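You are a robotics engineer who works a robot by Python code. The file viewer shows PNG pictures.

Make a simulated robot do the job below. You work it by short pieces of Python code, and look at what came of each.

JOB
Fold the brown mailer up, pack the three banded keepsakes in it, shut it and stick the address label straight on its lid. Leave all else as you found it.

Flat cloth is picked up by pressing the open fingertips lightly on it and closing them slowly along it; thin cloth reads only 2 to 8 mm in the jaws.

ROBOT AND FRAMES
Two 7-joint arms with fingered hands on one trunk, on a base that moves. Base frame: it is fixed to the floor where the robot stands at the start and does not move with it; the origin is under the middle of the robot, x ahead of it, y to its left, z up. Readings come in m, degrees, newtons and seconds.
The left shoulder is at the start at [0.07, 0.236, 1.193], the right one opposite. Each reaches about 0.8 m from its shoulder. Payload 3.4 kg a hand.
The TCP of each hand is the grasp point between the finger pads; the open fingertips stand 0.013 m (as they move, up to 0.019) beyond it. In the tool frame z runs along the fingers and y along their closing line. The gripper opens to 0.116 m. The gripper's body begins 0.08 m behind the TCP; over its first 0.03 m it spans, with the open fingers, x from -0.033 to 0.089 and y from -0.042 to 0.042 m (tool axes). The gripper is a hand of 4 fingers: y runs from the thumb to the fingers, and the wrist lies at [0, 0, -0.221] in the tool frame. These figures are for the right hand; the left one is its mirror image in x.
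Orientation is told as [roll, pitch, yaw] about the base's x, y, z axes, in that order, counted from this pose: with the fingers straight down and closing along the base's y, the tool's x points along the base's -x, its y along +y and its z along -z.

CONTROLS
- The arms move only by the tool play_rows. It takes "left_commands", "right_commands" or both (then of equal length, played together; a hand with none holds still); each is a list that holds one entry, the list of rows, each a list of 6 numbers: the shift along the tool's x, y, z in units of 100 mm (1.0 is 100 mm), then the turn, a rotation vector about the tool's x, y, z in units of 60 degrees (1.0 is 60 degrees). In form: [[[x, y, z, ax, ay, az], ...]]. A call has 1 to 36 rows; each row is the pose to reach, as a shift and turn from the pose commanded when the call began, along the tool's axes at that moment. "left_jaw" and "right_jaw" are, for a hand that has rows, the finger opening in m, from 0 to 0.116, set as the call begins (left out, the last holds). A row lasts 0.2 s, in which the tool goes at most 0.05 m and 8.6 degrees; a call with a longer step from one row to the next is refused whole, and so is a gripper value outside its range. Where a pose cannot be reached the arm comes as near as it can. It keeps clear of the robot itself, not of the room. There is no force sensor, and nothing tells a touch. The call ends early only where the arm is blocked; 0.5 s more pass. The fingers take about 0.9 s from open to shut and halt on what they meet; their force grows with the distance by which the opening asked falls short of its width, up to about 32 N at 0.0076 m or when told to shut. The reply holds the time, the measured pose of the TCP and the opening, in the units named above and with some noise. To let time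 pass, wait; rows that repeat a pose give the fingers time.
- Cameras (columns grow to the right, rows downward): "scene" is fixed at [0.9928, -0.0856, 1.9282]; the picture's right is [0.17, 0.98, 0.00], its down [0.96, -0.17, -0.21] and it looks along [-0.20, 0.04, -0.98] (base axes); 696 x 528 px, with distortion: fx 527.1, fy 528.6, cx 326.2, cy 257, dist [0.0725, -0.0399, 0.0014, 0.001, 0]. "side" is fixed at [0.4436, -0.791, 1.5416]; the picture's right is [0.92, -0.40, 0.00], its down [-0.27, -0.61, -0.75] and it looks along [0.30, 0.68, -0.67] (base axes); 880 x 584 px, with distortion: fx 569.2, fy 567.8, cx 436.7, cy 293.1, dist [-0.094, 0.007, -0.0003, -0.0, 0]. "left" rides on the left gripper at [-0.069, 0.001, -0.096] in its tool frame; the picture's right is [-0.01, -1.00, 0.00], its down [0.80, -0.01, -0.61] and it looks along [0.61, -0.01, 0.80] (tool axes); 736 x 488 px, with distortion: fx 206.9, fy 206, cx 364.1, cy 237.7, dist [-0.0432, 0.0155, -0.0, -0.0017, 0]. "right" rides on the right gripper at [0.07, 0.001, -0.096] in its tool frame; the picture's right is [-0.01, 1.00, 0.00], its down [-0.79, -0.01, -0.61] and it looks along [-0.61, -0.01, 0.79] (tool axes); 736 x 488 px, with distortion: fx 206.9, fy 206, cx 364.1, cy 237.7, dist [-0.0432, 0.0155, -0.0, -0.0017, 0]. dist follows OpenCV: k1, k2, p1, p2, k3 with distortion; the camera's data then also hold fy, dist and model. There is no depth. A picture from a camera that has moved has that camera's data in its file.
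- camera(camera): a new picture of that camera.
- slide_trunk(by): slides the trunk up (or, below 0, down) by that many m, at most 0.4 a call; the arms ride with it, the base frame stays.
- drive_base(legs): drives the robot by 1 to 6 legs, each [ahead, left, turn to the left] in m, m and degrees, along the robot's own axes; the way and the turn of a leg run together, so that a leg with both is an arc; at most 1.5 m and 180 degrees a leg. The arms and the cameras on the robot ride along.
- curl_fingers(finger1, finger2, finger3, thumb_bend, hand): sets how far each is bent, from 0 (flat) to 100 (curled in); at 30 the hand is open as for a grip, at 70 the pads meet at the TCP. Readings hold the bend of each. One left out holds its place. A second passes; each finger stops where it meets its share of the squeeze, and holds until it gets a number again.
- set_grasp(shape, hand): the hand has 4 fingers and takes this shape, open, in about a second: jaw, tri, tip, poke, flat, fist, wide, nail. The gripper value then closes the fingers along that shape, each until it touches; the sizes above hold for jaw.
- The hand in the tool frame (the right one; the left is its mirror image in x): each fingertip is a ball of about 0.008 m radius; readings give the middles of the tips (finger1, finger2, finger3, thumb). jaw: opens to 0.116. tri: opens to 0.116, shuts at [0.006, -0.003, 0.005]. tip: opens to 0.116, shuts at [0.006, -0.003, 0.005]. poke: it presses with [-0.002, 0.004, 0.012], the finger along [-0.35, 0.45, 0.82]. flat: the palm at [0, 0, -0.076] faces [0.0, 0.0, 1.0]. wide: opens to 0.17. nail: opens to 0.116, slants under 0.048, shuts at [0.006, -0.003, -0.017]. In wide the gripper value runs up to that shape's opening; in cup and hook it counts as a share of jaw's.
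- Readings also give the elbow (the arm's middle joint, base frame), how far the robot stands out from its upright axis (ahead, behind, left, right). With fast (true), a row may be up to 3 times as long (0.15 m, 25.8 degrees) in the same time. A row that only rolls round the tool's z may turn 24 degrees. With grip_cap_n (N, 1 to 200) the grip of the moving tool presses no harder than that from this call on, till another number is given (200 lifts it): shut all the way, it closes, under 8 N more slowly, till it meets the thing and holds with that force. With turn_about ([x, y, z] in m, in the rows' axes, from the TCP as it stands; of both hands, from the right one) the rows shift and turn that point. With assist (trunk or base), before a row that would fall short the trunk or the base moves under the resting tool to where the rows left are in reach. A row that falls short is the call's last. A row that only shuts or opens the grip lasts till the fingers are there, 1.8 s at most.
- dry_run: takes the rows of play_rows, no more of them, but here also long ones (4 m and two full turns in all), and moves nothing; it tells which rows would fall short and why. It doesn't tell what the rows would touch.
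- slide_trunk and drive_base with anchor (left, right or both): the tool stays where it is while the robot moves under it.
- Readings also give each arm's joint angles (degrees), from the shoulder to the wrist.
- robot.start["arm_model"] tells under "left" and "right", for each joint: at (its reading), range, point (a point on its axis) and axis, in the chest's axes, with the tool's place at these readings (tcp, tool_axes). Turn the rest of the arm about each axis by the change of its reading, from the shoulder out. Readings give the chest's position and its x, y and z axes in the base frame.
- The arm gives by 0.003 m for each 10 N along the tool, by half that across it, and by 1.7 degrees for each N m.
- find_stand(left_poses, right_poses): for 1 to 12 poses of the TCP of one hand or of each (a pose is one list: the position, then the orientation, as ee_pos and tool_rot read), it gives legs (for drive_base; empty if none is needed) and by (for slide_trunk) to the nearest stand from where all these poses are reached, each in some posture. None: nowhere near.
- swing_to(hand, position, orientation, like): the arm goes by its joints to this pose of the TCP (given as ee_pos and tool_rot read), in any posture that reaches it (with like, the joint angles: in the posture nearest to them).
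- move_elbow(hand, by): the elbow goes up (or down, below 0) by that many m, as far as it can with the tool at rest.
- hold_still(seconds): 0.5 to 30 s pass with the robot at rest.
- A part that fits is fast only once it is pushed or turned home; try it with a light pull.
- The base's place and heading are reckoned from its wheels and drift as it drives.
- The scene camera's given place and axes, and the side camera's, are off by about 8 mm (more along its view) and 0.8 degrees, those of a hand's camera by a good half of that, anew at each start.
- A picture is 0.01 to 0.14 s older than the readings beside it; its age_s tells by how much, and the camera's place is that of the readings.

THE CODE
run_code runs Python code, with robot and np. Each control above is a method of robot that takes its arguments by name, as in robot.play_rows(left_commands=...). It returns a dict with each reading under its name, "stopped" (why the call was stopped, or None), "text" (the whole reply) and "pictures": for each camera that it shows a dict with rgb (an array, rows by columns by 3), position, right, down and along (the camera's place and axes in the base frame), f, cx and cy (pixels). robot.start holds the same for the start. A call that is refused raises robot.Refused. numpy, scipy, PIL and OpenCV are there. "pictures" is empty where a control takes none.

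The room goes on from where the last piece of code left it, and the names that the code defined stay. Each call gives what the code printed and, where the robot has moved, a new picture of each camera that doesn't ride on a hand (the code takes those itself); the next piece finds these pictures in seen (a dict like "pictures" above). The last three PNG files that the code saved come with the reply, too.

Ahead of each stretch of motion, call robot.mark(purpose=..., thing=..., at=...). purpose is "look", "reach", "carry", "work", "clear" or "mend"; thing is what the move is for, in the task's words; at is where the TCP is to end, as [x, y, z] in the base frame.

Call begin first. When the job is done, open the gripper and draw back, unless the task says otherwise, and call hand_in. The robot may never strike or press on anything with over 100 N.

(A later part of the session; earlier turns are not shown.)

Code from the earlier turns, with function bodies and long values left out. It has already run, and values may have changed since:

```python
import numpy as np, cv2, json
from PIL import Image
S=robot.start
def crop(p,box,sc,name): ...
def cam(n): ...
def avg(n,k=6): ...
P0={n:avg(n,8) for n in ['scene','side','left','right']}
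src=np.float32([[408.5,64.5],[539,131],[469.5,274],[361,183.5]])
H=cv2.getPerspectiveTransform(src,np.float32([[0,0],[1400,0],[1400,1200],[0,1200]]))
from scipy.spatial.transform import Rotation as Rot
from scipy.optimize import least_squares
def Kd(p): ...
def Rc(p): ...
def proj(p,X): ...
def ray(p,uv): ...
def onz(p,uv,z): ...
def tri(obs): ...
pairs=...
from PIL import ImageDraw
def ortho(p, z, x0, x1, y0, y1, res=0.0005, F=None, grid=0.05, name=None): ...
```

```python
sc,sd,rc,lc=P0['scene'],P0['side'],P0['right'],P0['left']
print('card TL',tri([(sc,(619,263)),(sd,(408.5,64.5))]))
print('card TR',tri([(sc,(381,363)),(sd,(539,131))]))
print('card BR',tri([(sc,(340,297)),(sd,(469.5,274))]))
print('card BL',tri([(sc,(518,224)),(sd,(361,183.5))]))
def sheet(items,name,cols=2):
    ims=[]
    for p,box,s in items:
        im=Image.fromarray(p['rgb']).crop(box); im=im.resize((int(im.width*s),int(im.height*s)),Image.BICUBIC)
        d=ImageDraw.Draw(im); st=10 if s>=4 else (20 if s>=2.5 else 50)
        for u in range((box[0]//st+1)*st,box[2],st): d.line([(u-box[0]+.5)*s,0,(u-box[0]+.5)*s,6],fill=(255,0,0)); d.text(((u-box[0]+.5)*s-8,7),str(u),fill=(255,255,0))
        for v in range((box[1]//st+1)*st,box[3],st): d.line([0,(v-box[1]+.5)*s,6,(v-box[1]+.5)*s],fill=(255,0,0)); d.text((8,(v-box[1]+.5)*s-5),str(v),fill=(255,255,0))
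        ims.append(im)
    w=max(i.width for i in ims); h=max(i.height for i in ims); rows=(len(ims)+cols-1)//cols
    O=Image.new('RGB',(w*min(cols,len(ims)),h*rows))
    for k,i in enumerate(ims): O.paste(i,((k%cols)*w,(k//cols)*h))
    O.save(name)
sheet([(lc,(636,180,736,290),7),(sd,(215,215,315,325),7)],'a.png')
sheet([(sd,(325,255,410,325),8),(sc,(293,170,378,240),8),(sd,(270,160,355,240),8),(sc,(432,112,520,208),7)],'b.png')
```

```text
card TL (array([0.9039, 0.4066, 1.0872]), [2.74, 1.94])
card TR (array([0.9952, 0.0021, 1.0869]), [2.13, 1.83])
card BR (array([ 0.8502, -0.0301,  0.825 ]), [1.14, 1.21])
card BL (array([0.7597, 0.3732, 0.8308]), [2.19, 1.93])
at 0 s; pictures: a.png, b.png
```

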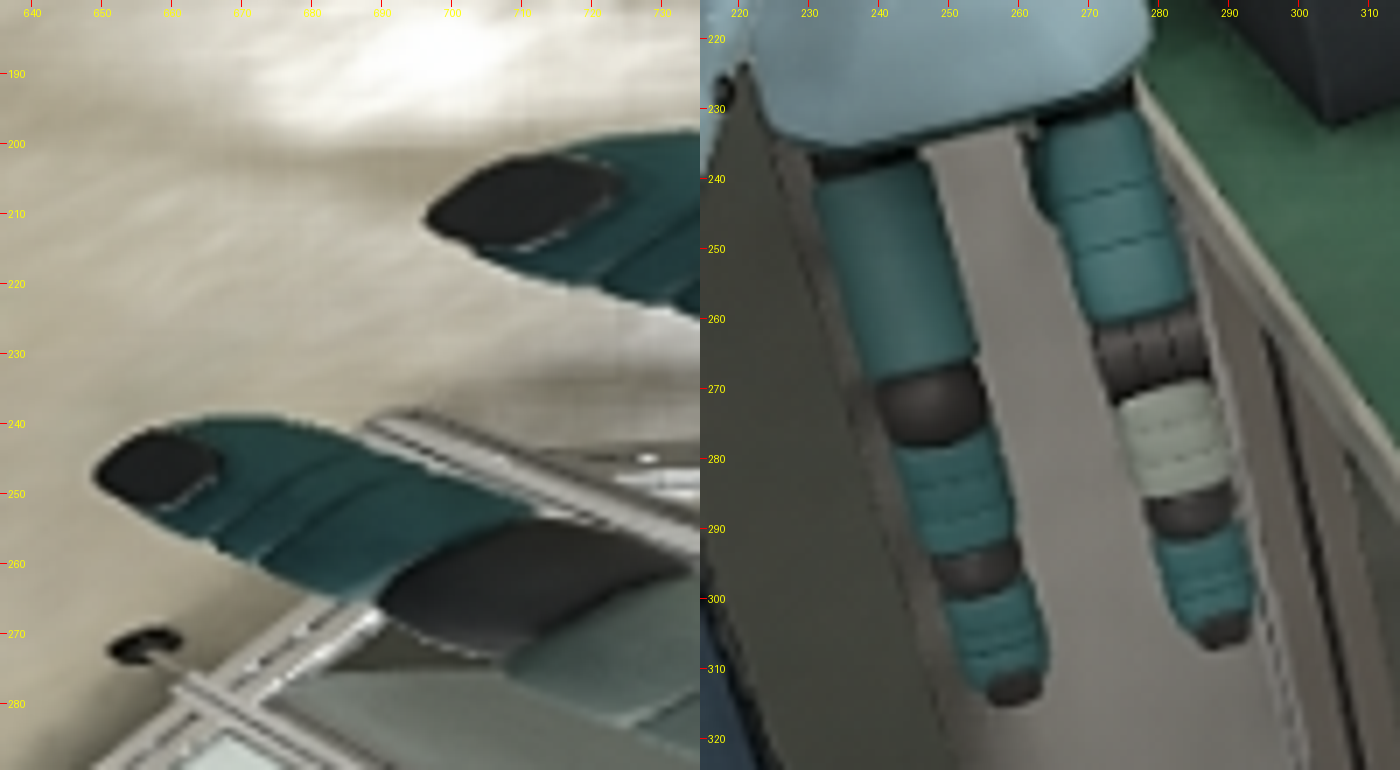

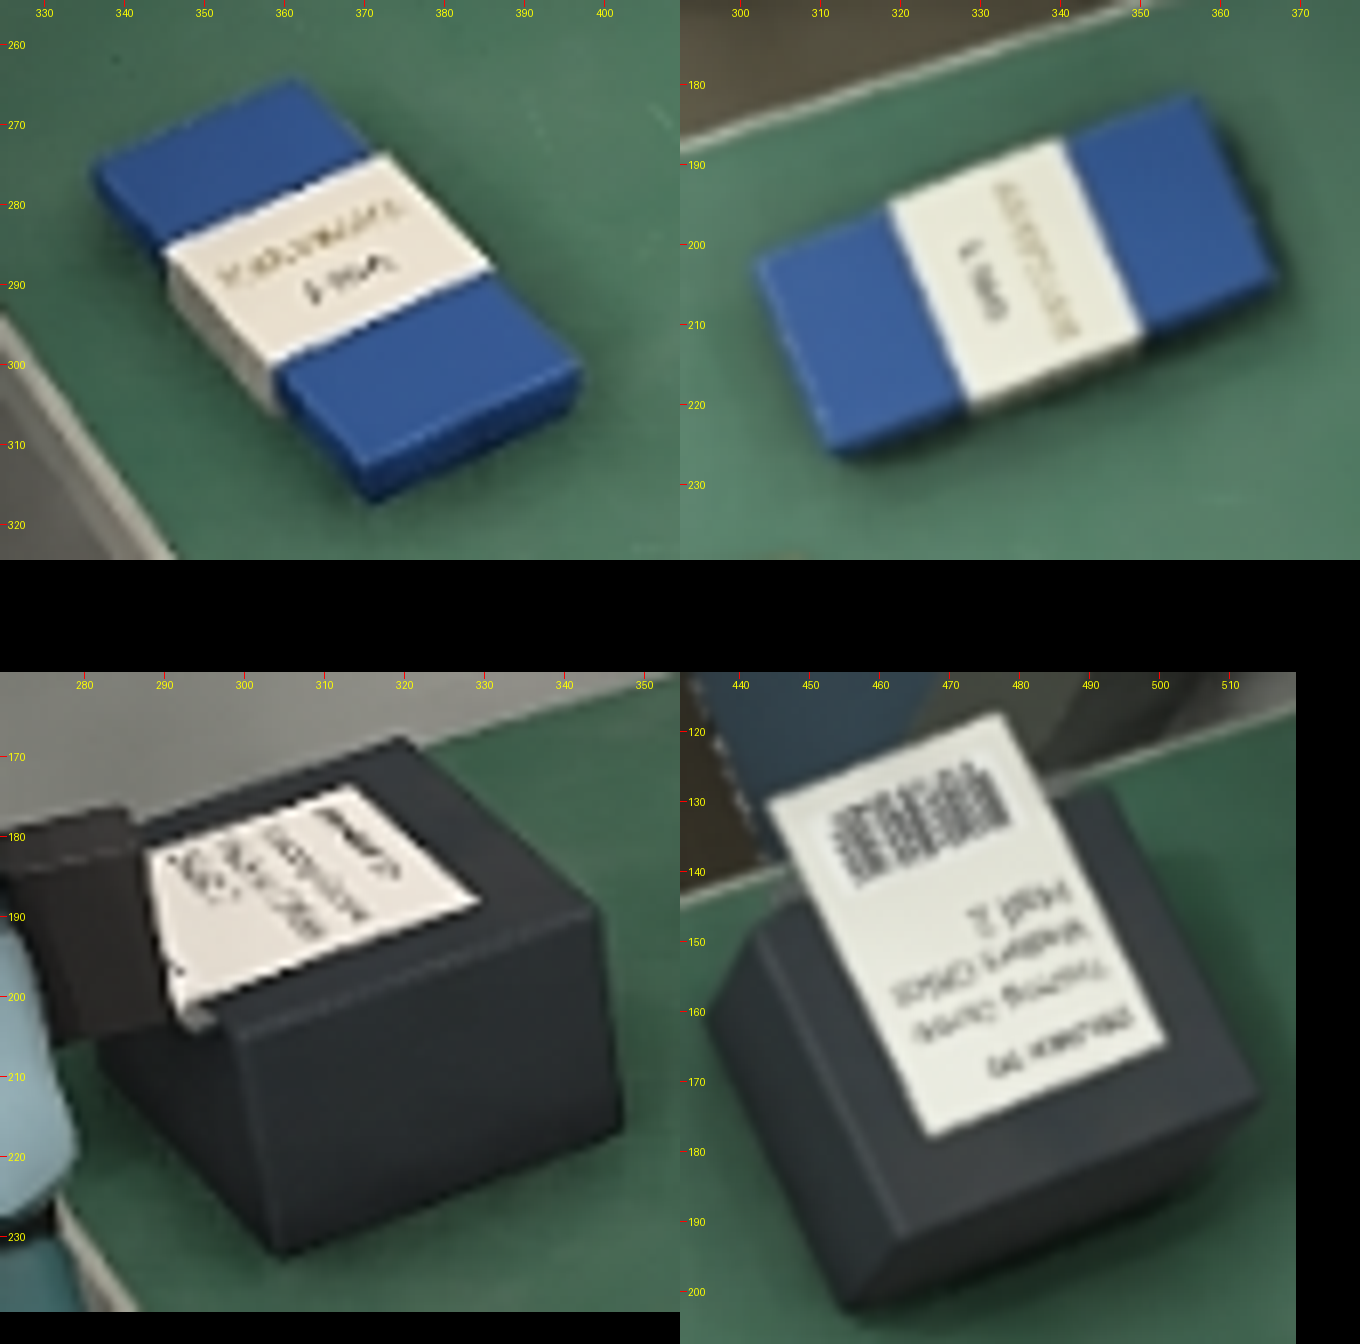

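```python
def o2px(p,uv,z=0.82,x1=1.2,y1=-0.02,res=0.0005): return proj(p,[x1-uv[1]*res,y1-uv[0]*res,z])[0]
fe={'sLb':((437,731),(415,738)),'sLf':((445,890),(423,898)),'sRb':((883,710),(865,718)),'sRf':((890,868),(873,877)),
'tLb':((101,689),(77,694)),'tLf':((115,966),(90,972)),'tRb':((1213,635),(1199,643)),'tRf':((1226,911),(1209,920)),
'dL':((287,280),(265,283)),'dR':((989,245),(972,251)),'notch':((678,1084),(658,1094)),'eLb':((280,548),(257,553)),'eRb':((1022,511),(1005,518))}
ortho(rc,0.82,0.62,1.2,-0.68,-0.02,res=0.0005,name='a.png')
sheet([(lc,(150,0,330,130),5),(rc,(580,180,736,290),5),(lc,(410,0,570,70),5),(rc,(400,200,470,260),8)],'b.png')
sheet([(sd,(545,225,620,285),9),(sc,(300,372,378,462),7),(sd,(502,172,577,228),9),(sc,(402,378,492,448),7)],'c.png')
```

```text
at 0 s; pictures: a.png, b.png, c.png
```

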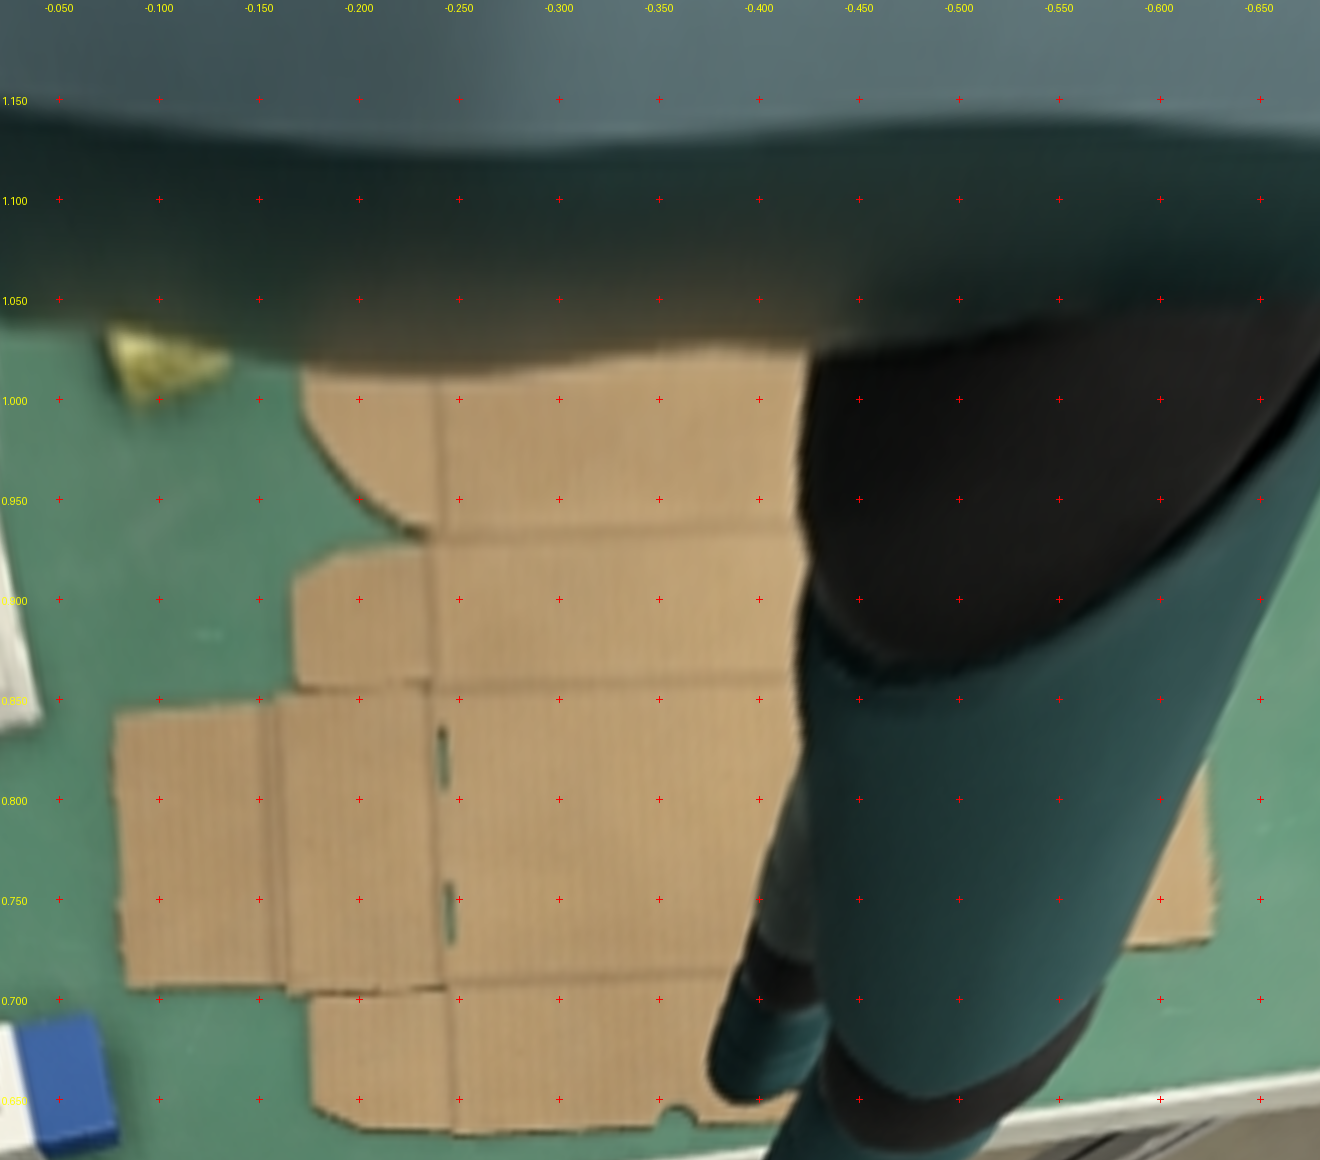

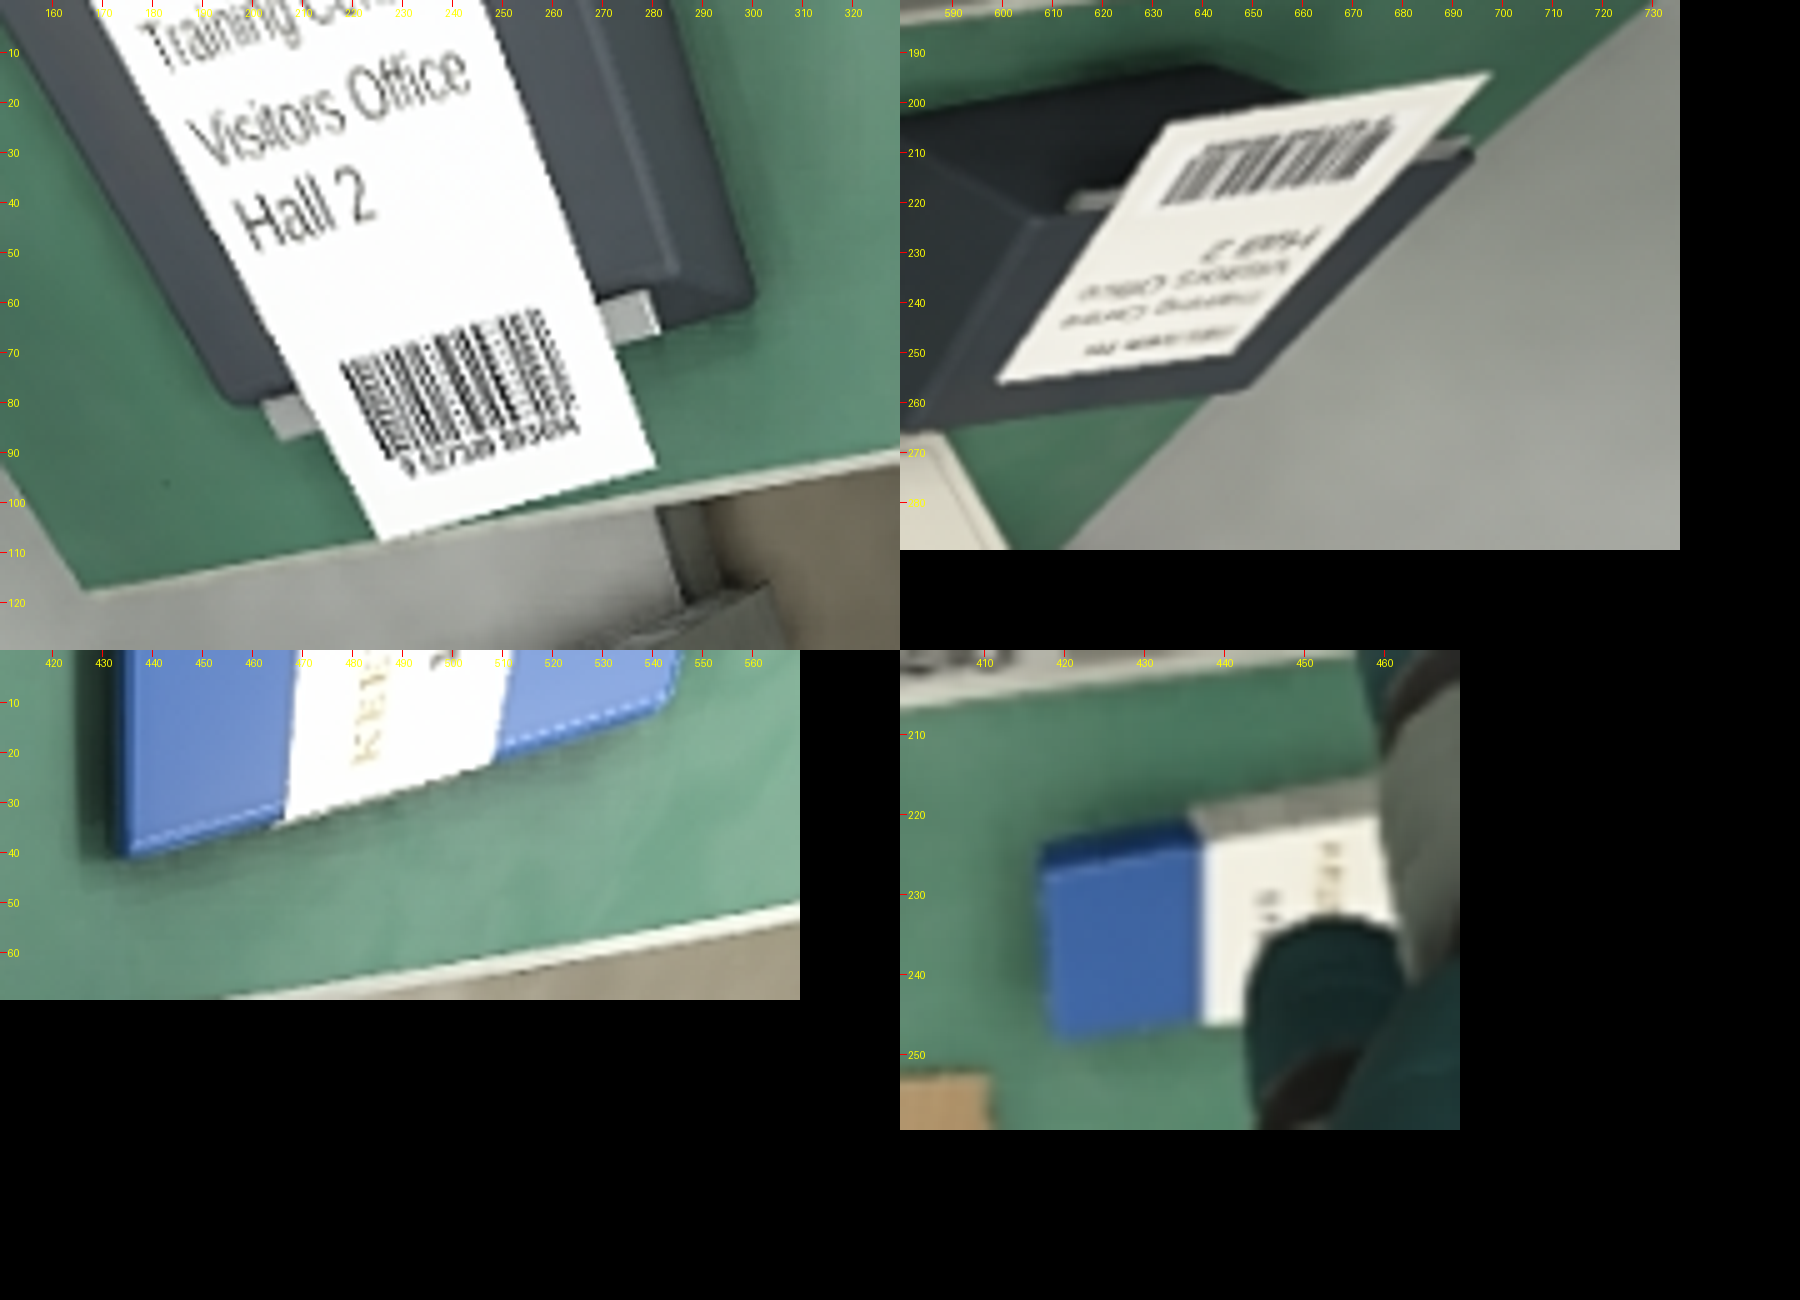

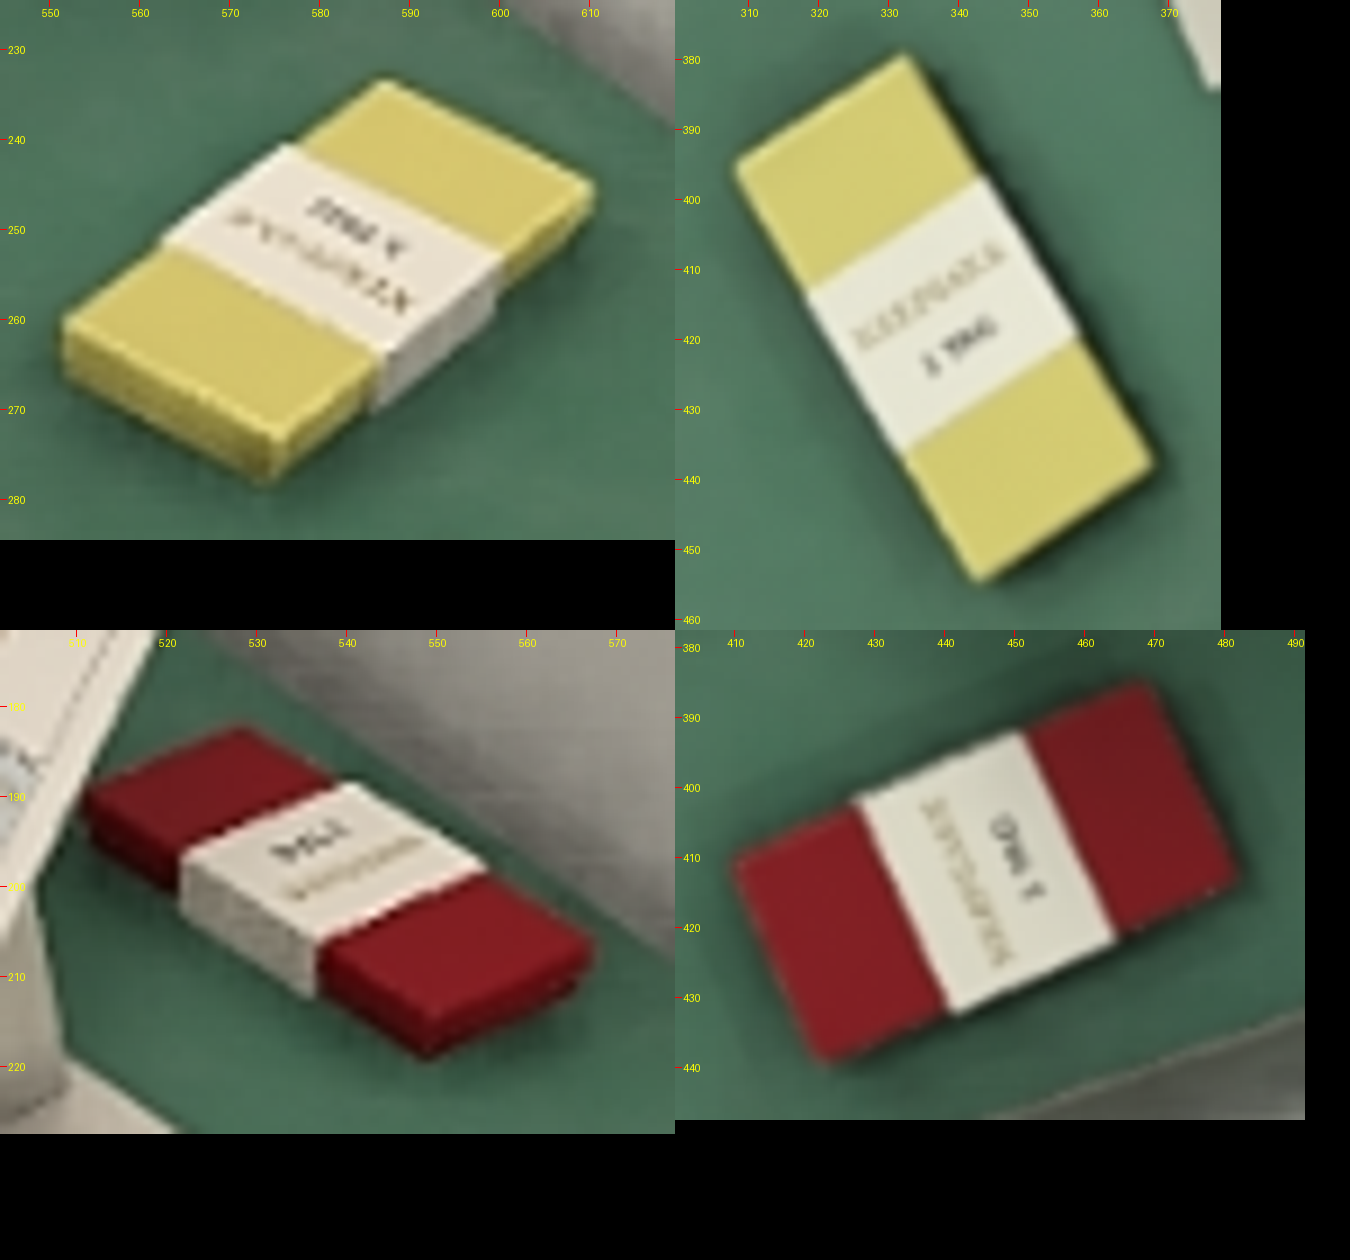

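```python
OB={}
for k,(a,b) in fe.items(): OB[k]={'scene':o2px(sc,a),'side':o2px(sd,b)}
for k,a in dict(sLb=(443,759),sLf=(450,914),tLb=(114,715),tLf=(126,989),tRf=(1213,941),notch=(677,1107),eLb=(293,578)).items(): OB[k]['right']=o2px(rc,a)
planar=list(OB)
OB.update({'lab_nr':{'scene':(444.07,130.07),'left':(280.9,92.9),'right':(632.9,204.3)},'lab_nl':{'scene':(477.07,117.2),'left':(225.9,107.9),'right':(698.3,193.9)},
'lab_fl':{'scene':(501.2,164.5),'side':(313.4,173.6),'right':(646.1,250.1)},'lab_fr':{'scene':(467.2,178.2),'side':(329.6,188.1),'right':(598.7,256.3)},
'b_nl':{'side':(345.1,285.4),'scene':(339.9,186.6),'left':(466.5,33)},'b_fl':{'side':(372.75,273.5),'scene':(350.6,211.1)},'b_fr':{'side':(386.4,288),'scene':(329,219.9),'right':(437.4,246.4)},'b_nr':{'side':(358.75,300.25),'scene':(318.5,194.9),'right':(437.25,223.6),'left':(508.5,21)},
'y_fl':{'side':(576.4,240.3),'scene':(357.4,419.5)},'y_nl':{'side':(562.3,251.05),'scene':(343.8,396.5)},'y_fr':{'side':(600.4,252.9),'scene':(331.9,436.8)},'y_nr':{'side':(586.8,263.9),'scene':(318.1,413.4)},
'r_nl':{'side':(521.5,196.6),'scene':(450.9,391.8)},'r_fl':{'side':(540.6,188.3),'scene':(464.6,421.5)},'r_fr':{'side':(555.7,197.9),'scene':(441.1,432.5)},'r_nr':{'side':(536.9,206.2),'scene':(427.2,402.1)},
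'cTL':{'scene':(619,263),'side':(408.5,64.5),'right':(689,426)},'cTR':{'scene':(381,363),'side':(539,131)}})
def adj(p,d):
    q=dict(p); R=Rot.from_rotvec(d[3:6]).as_matrix(); q['position']=np.array(p['position'])+d[:3]
    for a in('right','down','along'): q[a]=R@np.array(p[a])
    return q
cn=['scene','side','right','left']; keys=list(OB)
X0=np.array([tri([(P0[c],uv) for c,uv in OB[k].items()])[0] for k in keys])
def res(v):
    cs={c:adj(P0[c],v[6*i:6*i+6]) for i,c in enumerate(cn)}; X=v[25:].reshape(-1,3); r=[]
    for i,c in enumerate(cn):
        s=1 if i<2 else .55; r+=list(v[6*i:6*i+3]/(.006*s))+list(v[6*i+3:6*i+6]/(np.radians(.55)*s))
    for k,x in zip(keys,X):
        for c,uv in OB[k].items(): r+=list((proj(cs[c],x)[0]-uv)/.5)
        if k in planar: r.append((x[2]-v[24])/.0003)
    return np.array(r)
o=least_squares(res,np.r_[np.zeros(24),.82,X0.ravel()],loss='soft_l1'); v=o.x
cov=np.linalg.inv(o.jac.T@o.jac)
print('z',v[24],np.sqrt(cov[24,24]),'rms',np.sqrt(np.mean(o.fun**2)))
for i,c in enumerate(cn): print(c,v[6*i:6*i+3],np.degrees(v[6*i+3:6*i+6]))
W0=dict(zip(keys,v[25:].reshape(-1,3))); D0={c:v[6*i:6*i+6].copy() for i,c in enumerate(cn)}
for k in keys: print(k,W0[k])
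C0=np.mean([W0[k] for k in('sLb','sLf','sRb','sRf')],0); d=W0['tLb']+W0['tLf']-W0['tRb']-W0['tRf']; yaw0=np.degrees(np.arctan2(-d[0],d[1])); print(C0,yaw0)
def Rz(a): return Rot.from_euler('z',a,degrees=True).as_matrix()
def Ry(a): return Rot.from_euler('y',a,degrees=True).as_matrix()
def Rx(a): return Rot.from_euler('x',a,degrees=True).as_matrix()
F0=(C0,Rz(yaw0))
ortho(adj(sd,D0['side']),0,-0.17,0.39,-0.02,0.3,res=0.0004,F=F0,grid=0.02,name='a.png')
ortho(adj(sd,D0['side']),0,-0.17,0.39,-0.3,0.02,res=0.0004,F=F0,grid=0.02,name='b.png')
```

```text
z 0.8171661933072891 0.007382624407411852 rms 0.40600221762556016
scene [-0.0005  0.0022  0.0034] [ 0.1931  0.1395 -0.062 ]
side [-0.0007 -0.0028 -0.0027] [-0.1395 -0.0396  0.0233]
right [-0.0009  0.0086  0.0062] [-0.1167  0.069   0.2842]
left [ 0.0013 -0.0065 -0.0081] [-0.1086 -0.02   -0.1042]
sLb [ 0.8301 -0.2329  0.8172]
sLf [ 0.7502 -0.2369  0.8172]
sRb [ 0.8405 -0.4571  0.8172]
sRf [ 0.7611 -0.461   0.8171]
tLb [ 0.8515 -0.0643  0.8172]
tLf [ 0.7123 -0.0711  0.8172]
tRb [ 0.8782 -0.6236  0.8171]
tRf [ 0.7396 -0.629   0.8172]
dL [ 1.057  -0.1579  0.8172]
dR [ 1.0741 -0.5104  0.8172]
notch [ 0.6525 -0.354   0.8172]
eLb [ 0.9222 -0.1544  0.8172]
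eRb [ 0.9405 -0.5269  0.8172]
lab_nr [0.5461 0.2519 0.89  ]
lab_nl [0.5301 0.3264 0.891 ]
lab_fl [0.6422 0.3511 0.8913]
lab_fr [0.6587 0.2759 0.8909]
b_nl [0.6104 0.0178 0.8333]
b_fl [0.6697 0.0306 0.8331]
b_fr [ 0.6804 -0.019   0.8321]
b_nr [ 0.6213 -0.0319  0.8327]
y_fl [ 1.0951 -0.0357  0.8329]
y_nl [ 1.0478 -0.0543  0.8321]
y_fr [ 1.1178 -0.0909  0.8318]
y_nr [ 1.07   -0.1103  0.8325]
r_nl [1.0752 0.159  0.8322]
r_fl [1.1346 0.1721 0.8331]
r_fr [1.1464 0.1226 0.8322]
r_nr [1.0862 0.108  0.8335]
cTL [0.904  0.4166 1.0795]
cTR [0.9956 0.0062 1.0796]
[ 0.7955 -0.347   0.8172] 2.7696431532423937
at 0 s; pictures: a.png, b.png
```

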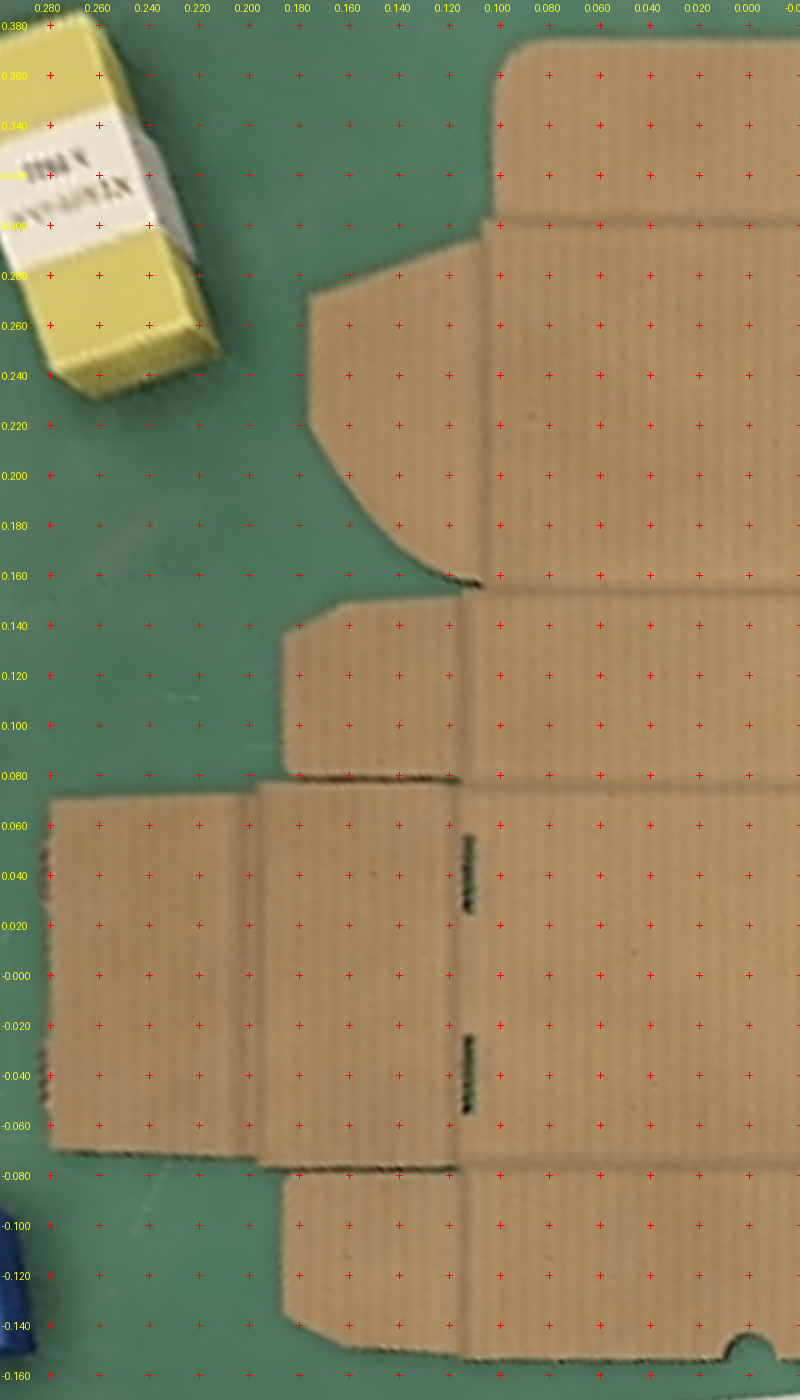

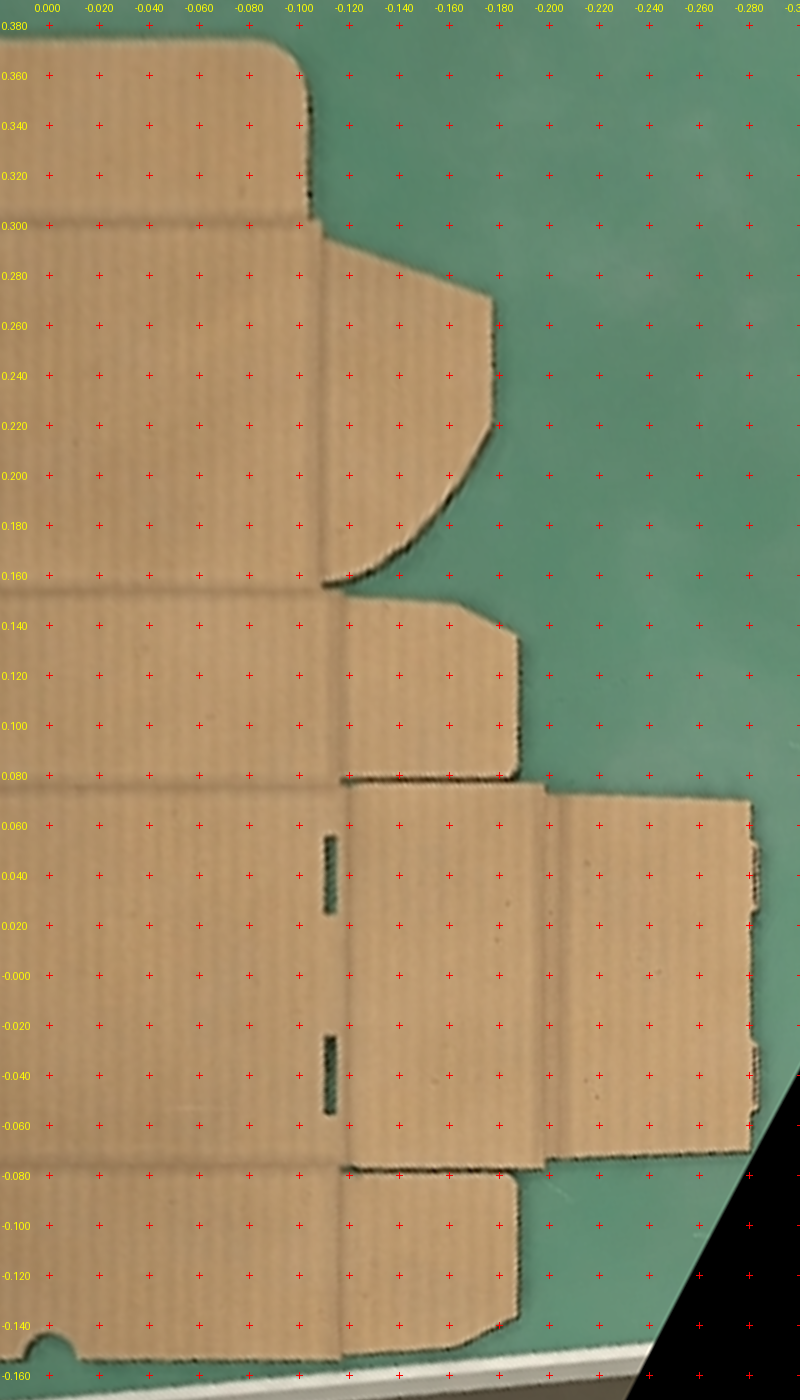

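```python
from scipy.interpolate import PchipInterpolator
from scipy.spatial.transform import Slerp
R0=np.diag([-1.,1,-1])
def rpy2R(r): return Rot.from_euler('xyz',r,degrees=True).as_matrix()@R0
def R2rpy(R): return Rot.from_matrix(R@R0.T).as_euler('xyz',degrees=True)
ST={'r':S}
def meas(h,r=None):
    r=r or ST['r']; return np.array(r[h+'_ee_pos'],float),rpy2R(r[h+'_tool_rot'])
CMD={h:meas(h) for h in('left','right')}
AM=S['arm_model']
def fk(h,q,chest=None):
    m=AM[h]; R=np.eye(3); t=np.zeros(3); pts=[]
    for i in range(7):
        p=np.array(m['point'][i]); a=np.array(m['axis'][i]); a=a/np.linalg.norm(a)
        pts.append(R@p+t)
        Ri=Rot.from_rotvec(a*np.radians(q[i]-m['at'][i])).as_matrix(); t=t+R@(p-Ri@p); R=R@Ri
    P=R@np.array(m['tcp'])+t; RT=R@np.array(m['tool_axes']).T; pts=np.array(pts)
    if chest is None: chest=(np.array(ST['r']['chest position']),np.array(ST['r']['chest axes']).T)
    return chest[1]@P+chest[0],chest[1]@RT,pts@chest[1].T+chest[0]
def ik(h,p,R,q0,chest=None,w=0.0003):
    rg=np.array(AM[h]['range']); q0=np.clip(np.array(q0,float),rg[:,0]+.5,rg[:,1]-.5)
    def f(q):
        P,RT,_=fk(h,q,chest); return np.r_[(P-p)*100,Rot.from_matrix(RT@R.T).as_rotvec()*20,(q-q0)*w*10]
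    o=least_squares(f,q0,bounds=(rg[:,0],rg[:,1])); return o.x,np.linalg.norm(o.fun[:3])*10,np.degrees(np.linalg.norm(o.fun[3:6])/20)
for h in CMD: print(fk(h,S[h+'_joint angles'])[0],meas(h)[0])
def ori(yaw,lean=0,dirn=0):
    # fingers down with this yaw, then the wrist leant by 'lean' degrees toward the compass direction 'dirn'
    d=np.radians(dirn); ax=np.array([-np.sin(d),np.cos(d),0]); return Rot.from_rotvec(ax*np.radians(lean)).as_matrix()@Rz(yaw)@R0
def B(p,R=None):
    P=F0[1]@np.array(p,float)+F0[0]
    return P if R is None else (P,F0[1]@R)
for D in(0.44,):
  for zc in (1.194,1.26):
    ch=(np.r_[B([-D,0,0])[:2],zc],F0[1]); print(D,zc)
    for nm,h,p,R in [('front','right',[-.135,-.04,.01],ori(90,15,180)),('front-90','right',[-.135,-.04,.01],ori(270,15,180)),('front up','right',[-.02,-.04,.06],ori(90,0,180)),('lid','right',[.2,-.14,.01],ori(-40+360,20,230)),('lid2','right',[.2,-.14,.01],ori(140,20,230)),('side','right',[0,-.26,.01],ori(0,15,270)),('side2','right',[0,-.26,.01],ori(180,15,270)),('high','right',[0,-.1,.2],ori(0,0,270)),('hold','left',[0,.08,.01],ori(90,25,90)),('hold','left',[0,.08,.01],ori(0,25,90))]:
        q,e,a=ik(h,*B(p,R),S[h+'_joint angles'],ch); print(' ',nm,q.round(0),round(e,1),round(a,1))
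```

```text
[0.4811 0.1532 1.1136] [0.4848 0.1531 1.1109]
[ 0.4609 -0.1855  1.0772] [ 0.4653 -0.1853  1.0753]
0.44 1.194
  front [  68.   27. -105.  127. -135.   87.  106.] 0.0 0.0
  front-90 [ 130.  -23. -145.  128.   63.  -25.  155.] 0.1 0.0
  front up [  69.   25.  -83.  100. -109.   91.   74.] 0.0 0.0
  lid [  63.   19.  -65.   48. -110.   66.  153.] 0.0 0.0
  lid2 [  66.   21.  -73.   48. -103.   63.  -26.] 0.1 0.0
  side [ 49.  63. -67. 101. -97.  71. 122.] 0.0 0.0
  side2 [ 52.  64. -71. 101. -96.  69. -57.] 0.0 0.0
  high [ 75.  32. -65. 104. -99. 109. 158.] 0.0 0.0
  hold [  46.   41.  -65.  100. -106.   69.   49.] 0.0 0.0
  hold [  52.   43.  -73.  100. -102.   65.  -40.] 0.0 0.0
0.44 1.26
  front [  63.   25. -111.  118. -143.   80.  106.] 0.0 0.0
  front-90 [ 105.  -12. -147.  118.   54.  -42.  146.] 0.0 0.0
  front up [  64.   23.  -89.   94. -114.   83.   72.] 0.0 0.0
  lid [  60.   11.  -67.   30. -107.   57.  142.] 0.1 0.0
  lid2 [  62.   11.  -72.   30. -102.   56.  -37.] 0.2 0.1
  side [  44.   58.  -69.   93. -101.   64.  119.] 0.0 0.0
  side2 [ 49.  59. -76.  93. -98.  62. -61.] 0.0 0.0
  high [  68.   33.  -69.  105. -105.  102.  157.] 0.0 0.0
  hold [  40.   37.  -66.   91. -110.   63.   43.] 0.0 0.0
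  hold [  47.   39.  -76.   91. -105.   58.  -45.] 0.0 0.0
at 0 s; pictures: none, as the robot has not moved
```

```python
def upd(r,pr=True):
    ST['r']=r
    if pr:
        for h in('left','right'):
            p,R=meas(h,r); pc,Rcm=CMD[h]
            print(h,'B',(F0[1].T@(p-F0[0])).round(4),'err mm',(F0[1].T@(p-pc)*1000).round(1),'rot',np.degrees(Rot.from_matrix(R@Rcm.T).as_rotvec()).round(1),'open',r[h+'_opening'],'q',np.round(r[h+'_joint angles']))
        print('t',r['t'],'stopped',r['stopped'])
    return r
def extra(r):
    import re
    return [l for l in r['text'].split('\n') if not re.match(r'^(t:|left_|right_|trunk travel|robot x|stands out|chest )',l)]
def drive_to(x,y,hd,**k):
    x0,y0,h0=ST['r']['robot x, y, heading']; dh=hd-h0
    d=Rz(-(h0+dh/2))@np.array([x-x0,y-y0,0]); a=np.radians(dh)/2; s=a/np.sin(a) if abs(a)>1e-6 else 1
    return [float(d[0]*s),float(d[1]*s),float(dh)]
stand=B([-0.44,0,0]); leg=drive_to(stand[0],stand[1],yaw0); print(leg)
robot.mark(purpose='reach',thing='brown mailer',at=[0.83,-0.53,1.075])
r=robot.drive_base(legs=[leg]); print(r['text'])
CMD={h:meas(h,r) for h in CMD}
r=robot.set_grasp(shape='nail',hand='right'); upd(r); print(r['right_fingertips'],r['right_bend'],extra(r))
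P1={n:avg(n,4) for n in ['left','right']}
crop(P1['left'],(0,0,736,488),2,'a.png'); crop(P1['right'],(0,0,736,488),2,'b.png')
```

```text
[0.3470862996608281, -0.37825533851742005, 2.869643153242394]
t: 3.5
left_ee_pos: [0.8393, -0.2021, 1.1113]
left_tool_rot: [-0.1, 0.2, 1.9]
left_opening: 0.1161
left_shape: jaw
left_bend: [30.0, 30.0, 30.0, 30.0]
left_fingertips: [[-0.0188, 0.0659, 0.0048], [0.0184, 0.0663, 0.0055], [0.0194, -0.0662, 0.0046], [-0.019, -0.0656, 0.0052]]
left_joint angles: [89.6, 34.5, -64.5, 92.1, -89.4, 115.3, -32.4]
left_elbow: [0.6557, 0.0078, 1.2046]
right_ee_pos: [0.8319, -0.5405, 1.0743]
right_tool_rot: [0.0, 0.2, 1.8]
right_opening: 0.1159
right_shape: jaw
right_bend: [30.0, 30.0, 30.0, 30.0]
right_fingertips: [[0.0196, 0.0655, 0.0047], [-0.019, 0.0663, 0.0055], [-0.0194, -0.0657, 0.0046], [0.0187, -0.0663, 0.0051]]
right_joint angles: [79.9, 42.0, -58.8, 102.0, -92.8, 115.3, 147.3]
right_elbow: [0.6638, -0.7618, 1.1669]
trunk travel left (down, up): [-0.7, 0.24]
robot x, y, heading: [0.3585, -0.3687, 1.9]
stands out: [0.581, 0.263, 0.444, 0.477]
chest position: [0.3632, -0.3707, 1.1944]
chest axes: [[0.9994, 0.0337, -0.0037], [-0.0337, 0.9994, 0.0005], [0.0038, -0.0003, 1.0]]
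left B [0.0496 0.1436 0.2943] err mm [-1.2  1.1  0.2] rot [ 0.  -0.1 -0. ] open 0.1161 q [ 90.  35. -64.  92. -89. 115. -32.]
right B [ 0.0254 -0.1937  0.2569] err mm [-1.6  1.4 -0.2] rot [ 0.  -0.1  0. ] open 0.1159 q [ 80.  42. -59. 102. -93. 115. 147.]
t 4.3 stopped None
[[0.0196, 0.0655, 0.0047], [-0.019, 0.0663, 0.0055], [-0.0194, -0.0657, 0.0046], [0.0187, -0.0663, 0.0051]] [30.0, 30.0, 30.0, 30.0] []
at 4 s; pictures: scene, side, a.png, b.png
```

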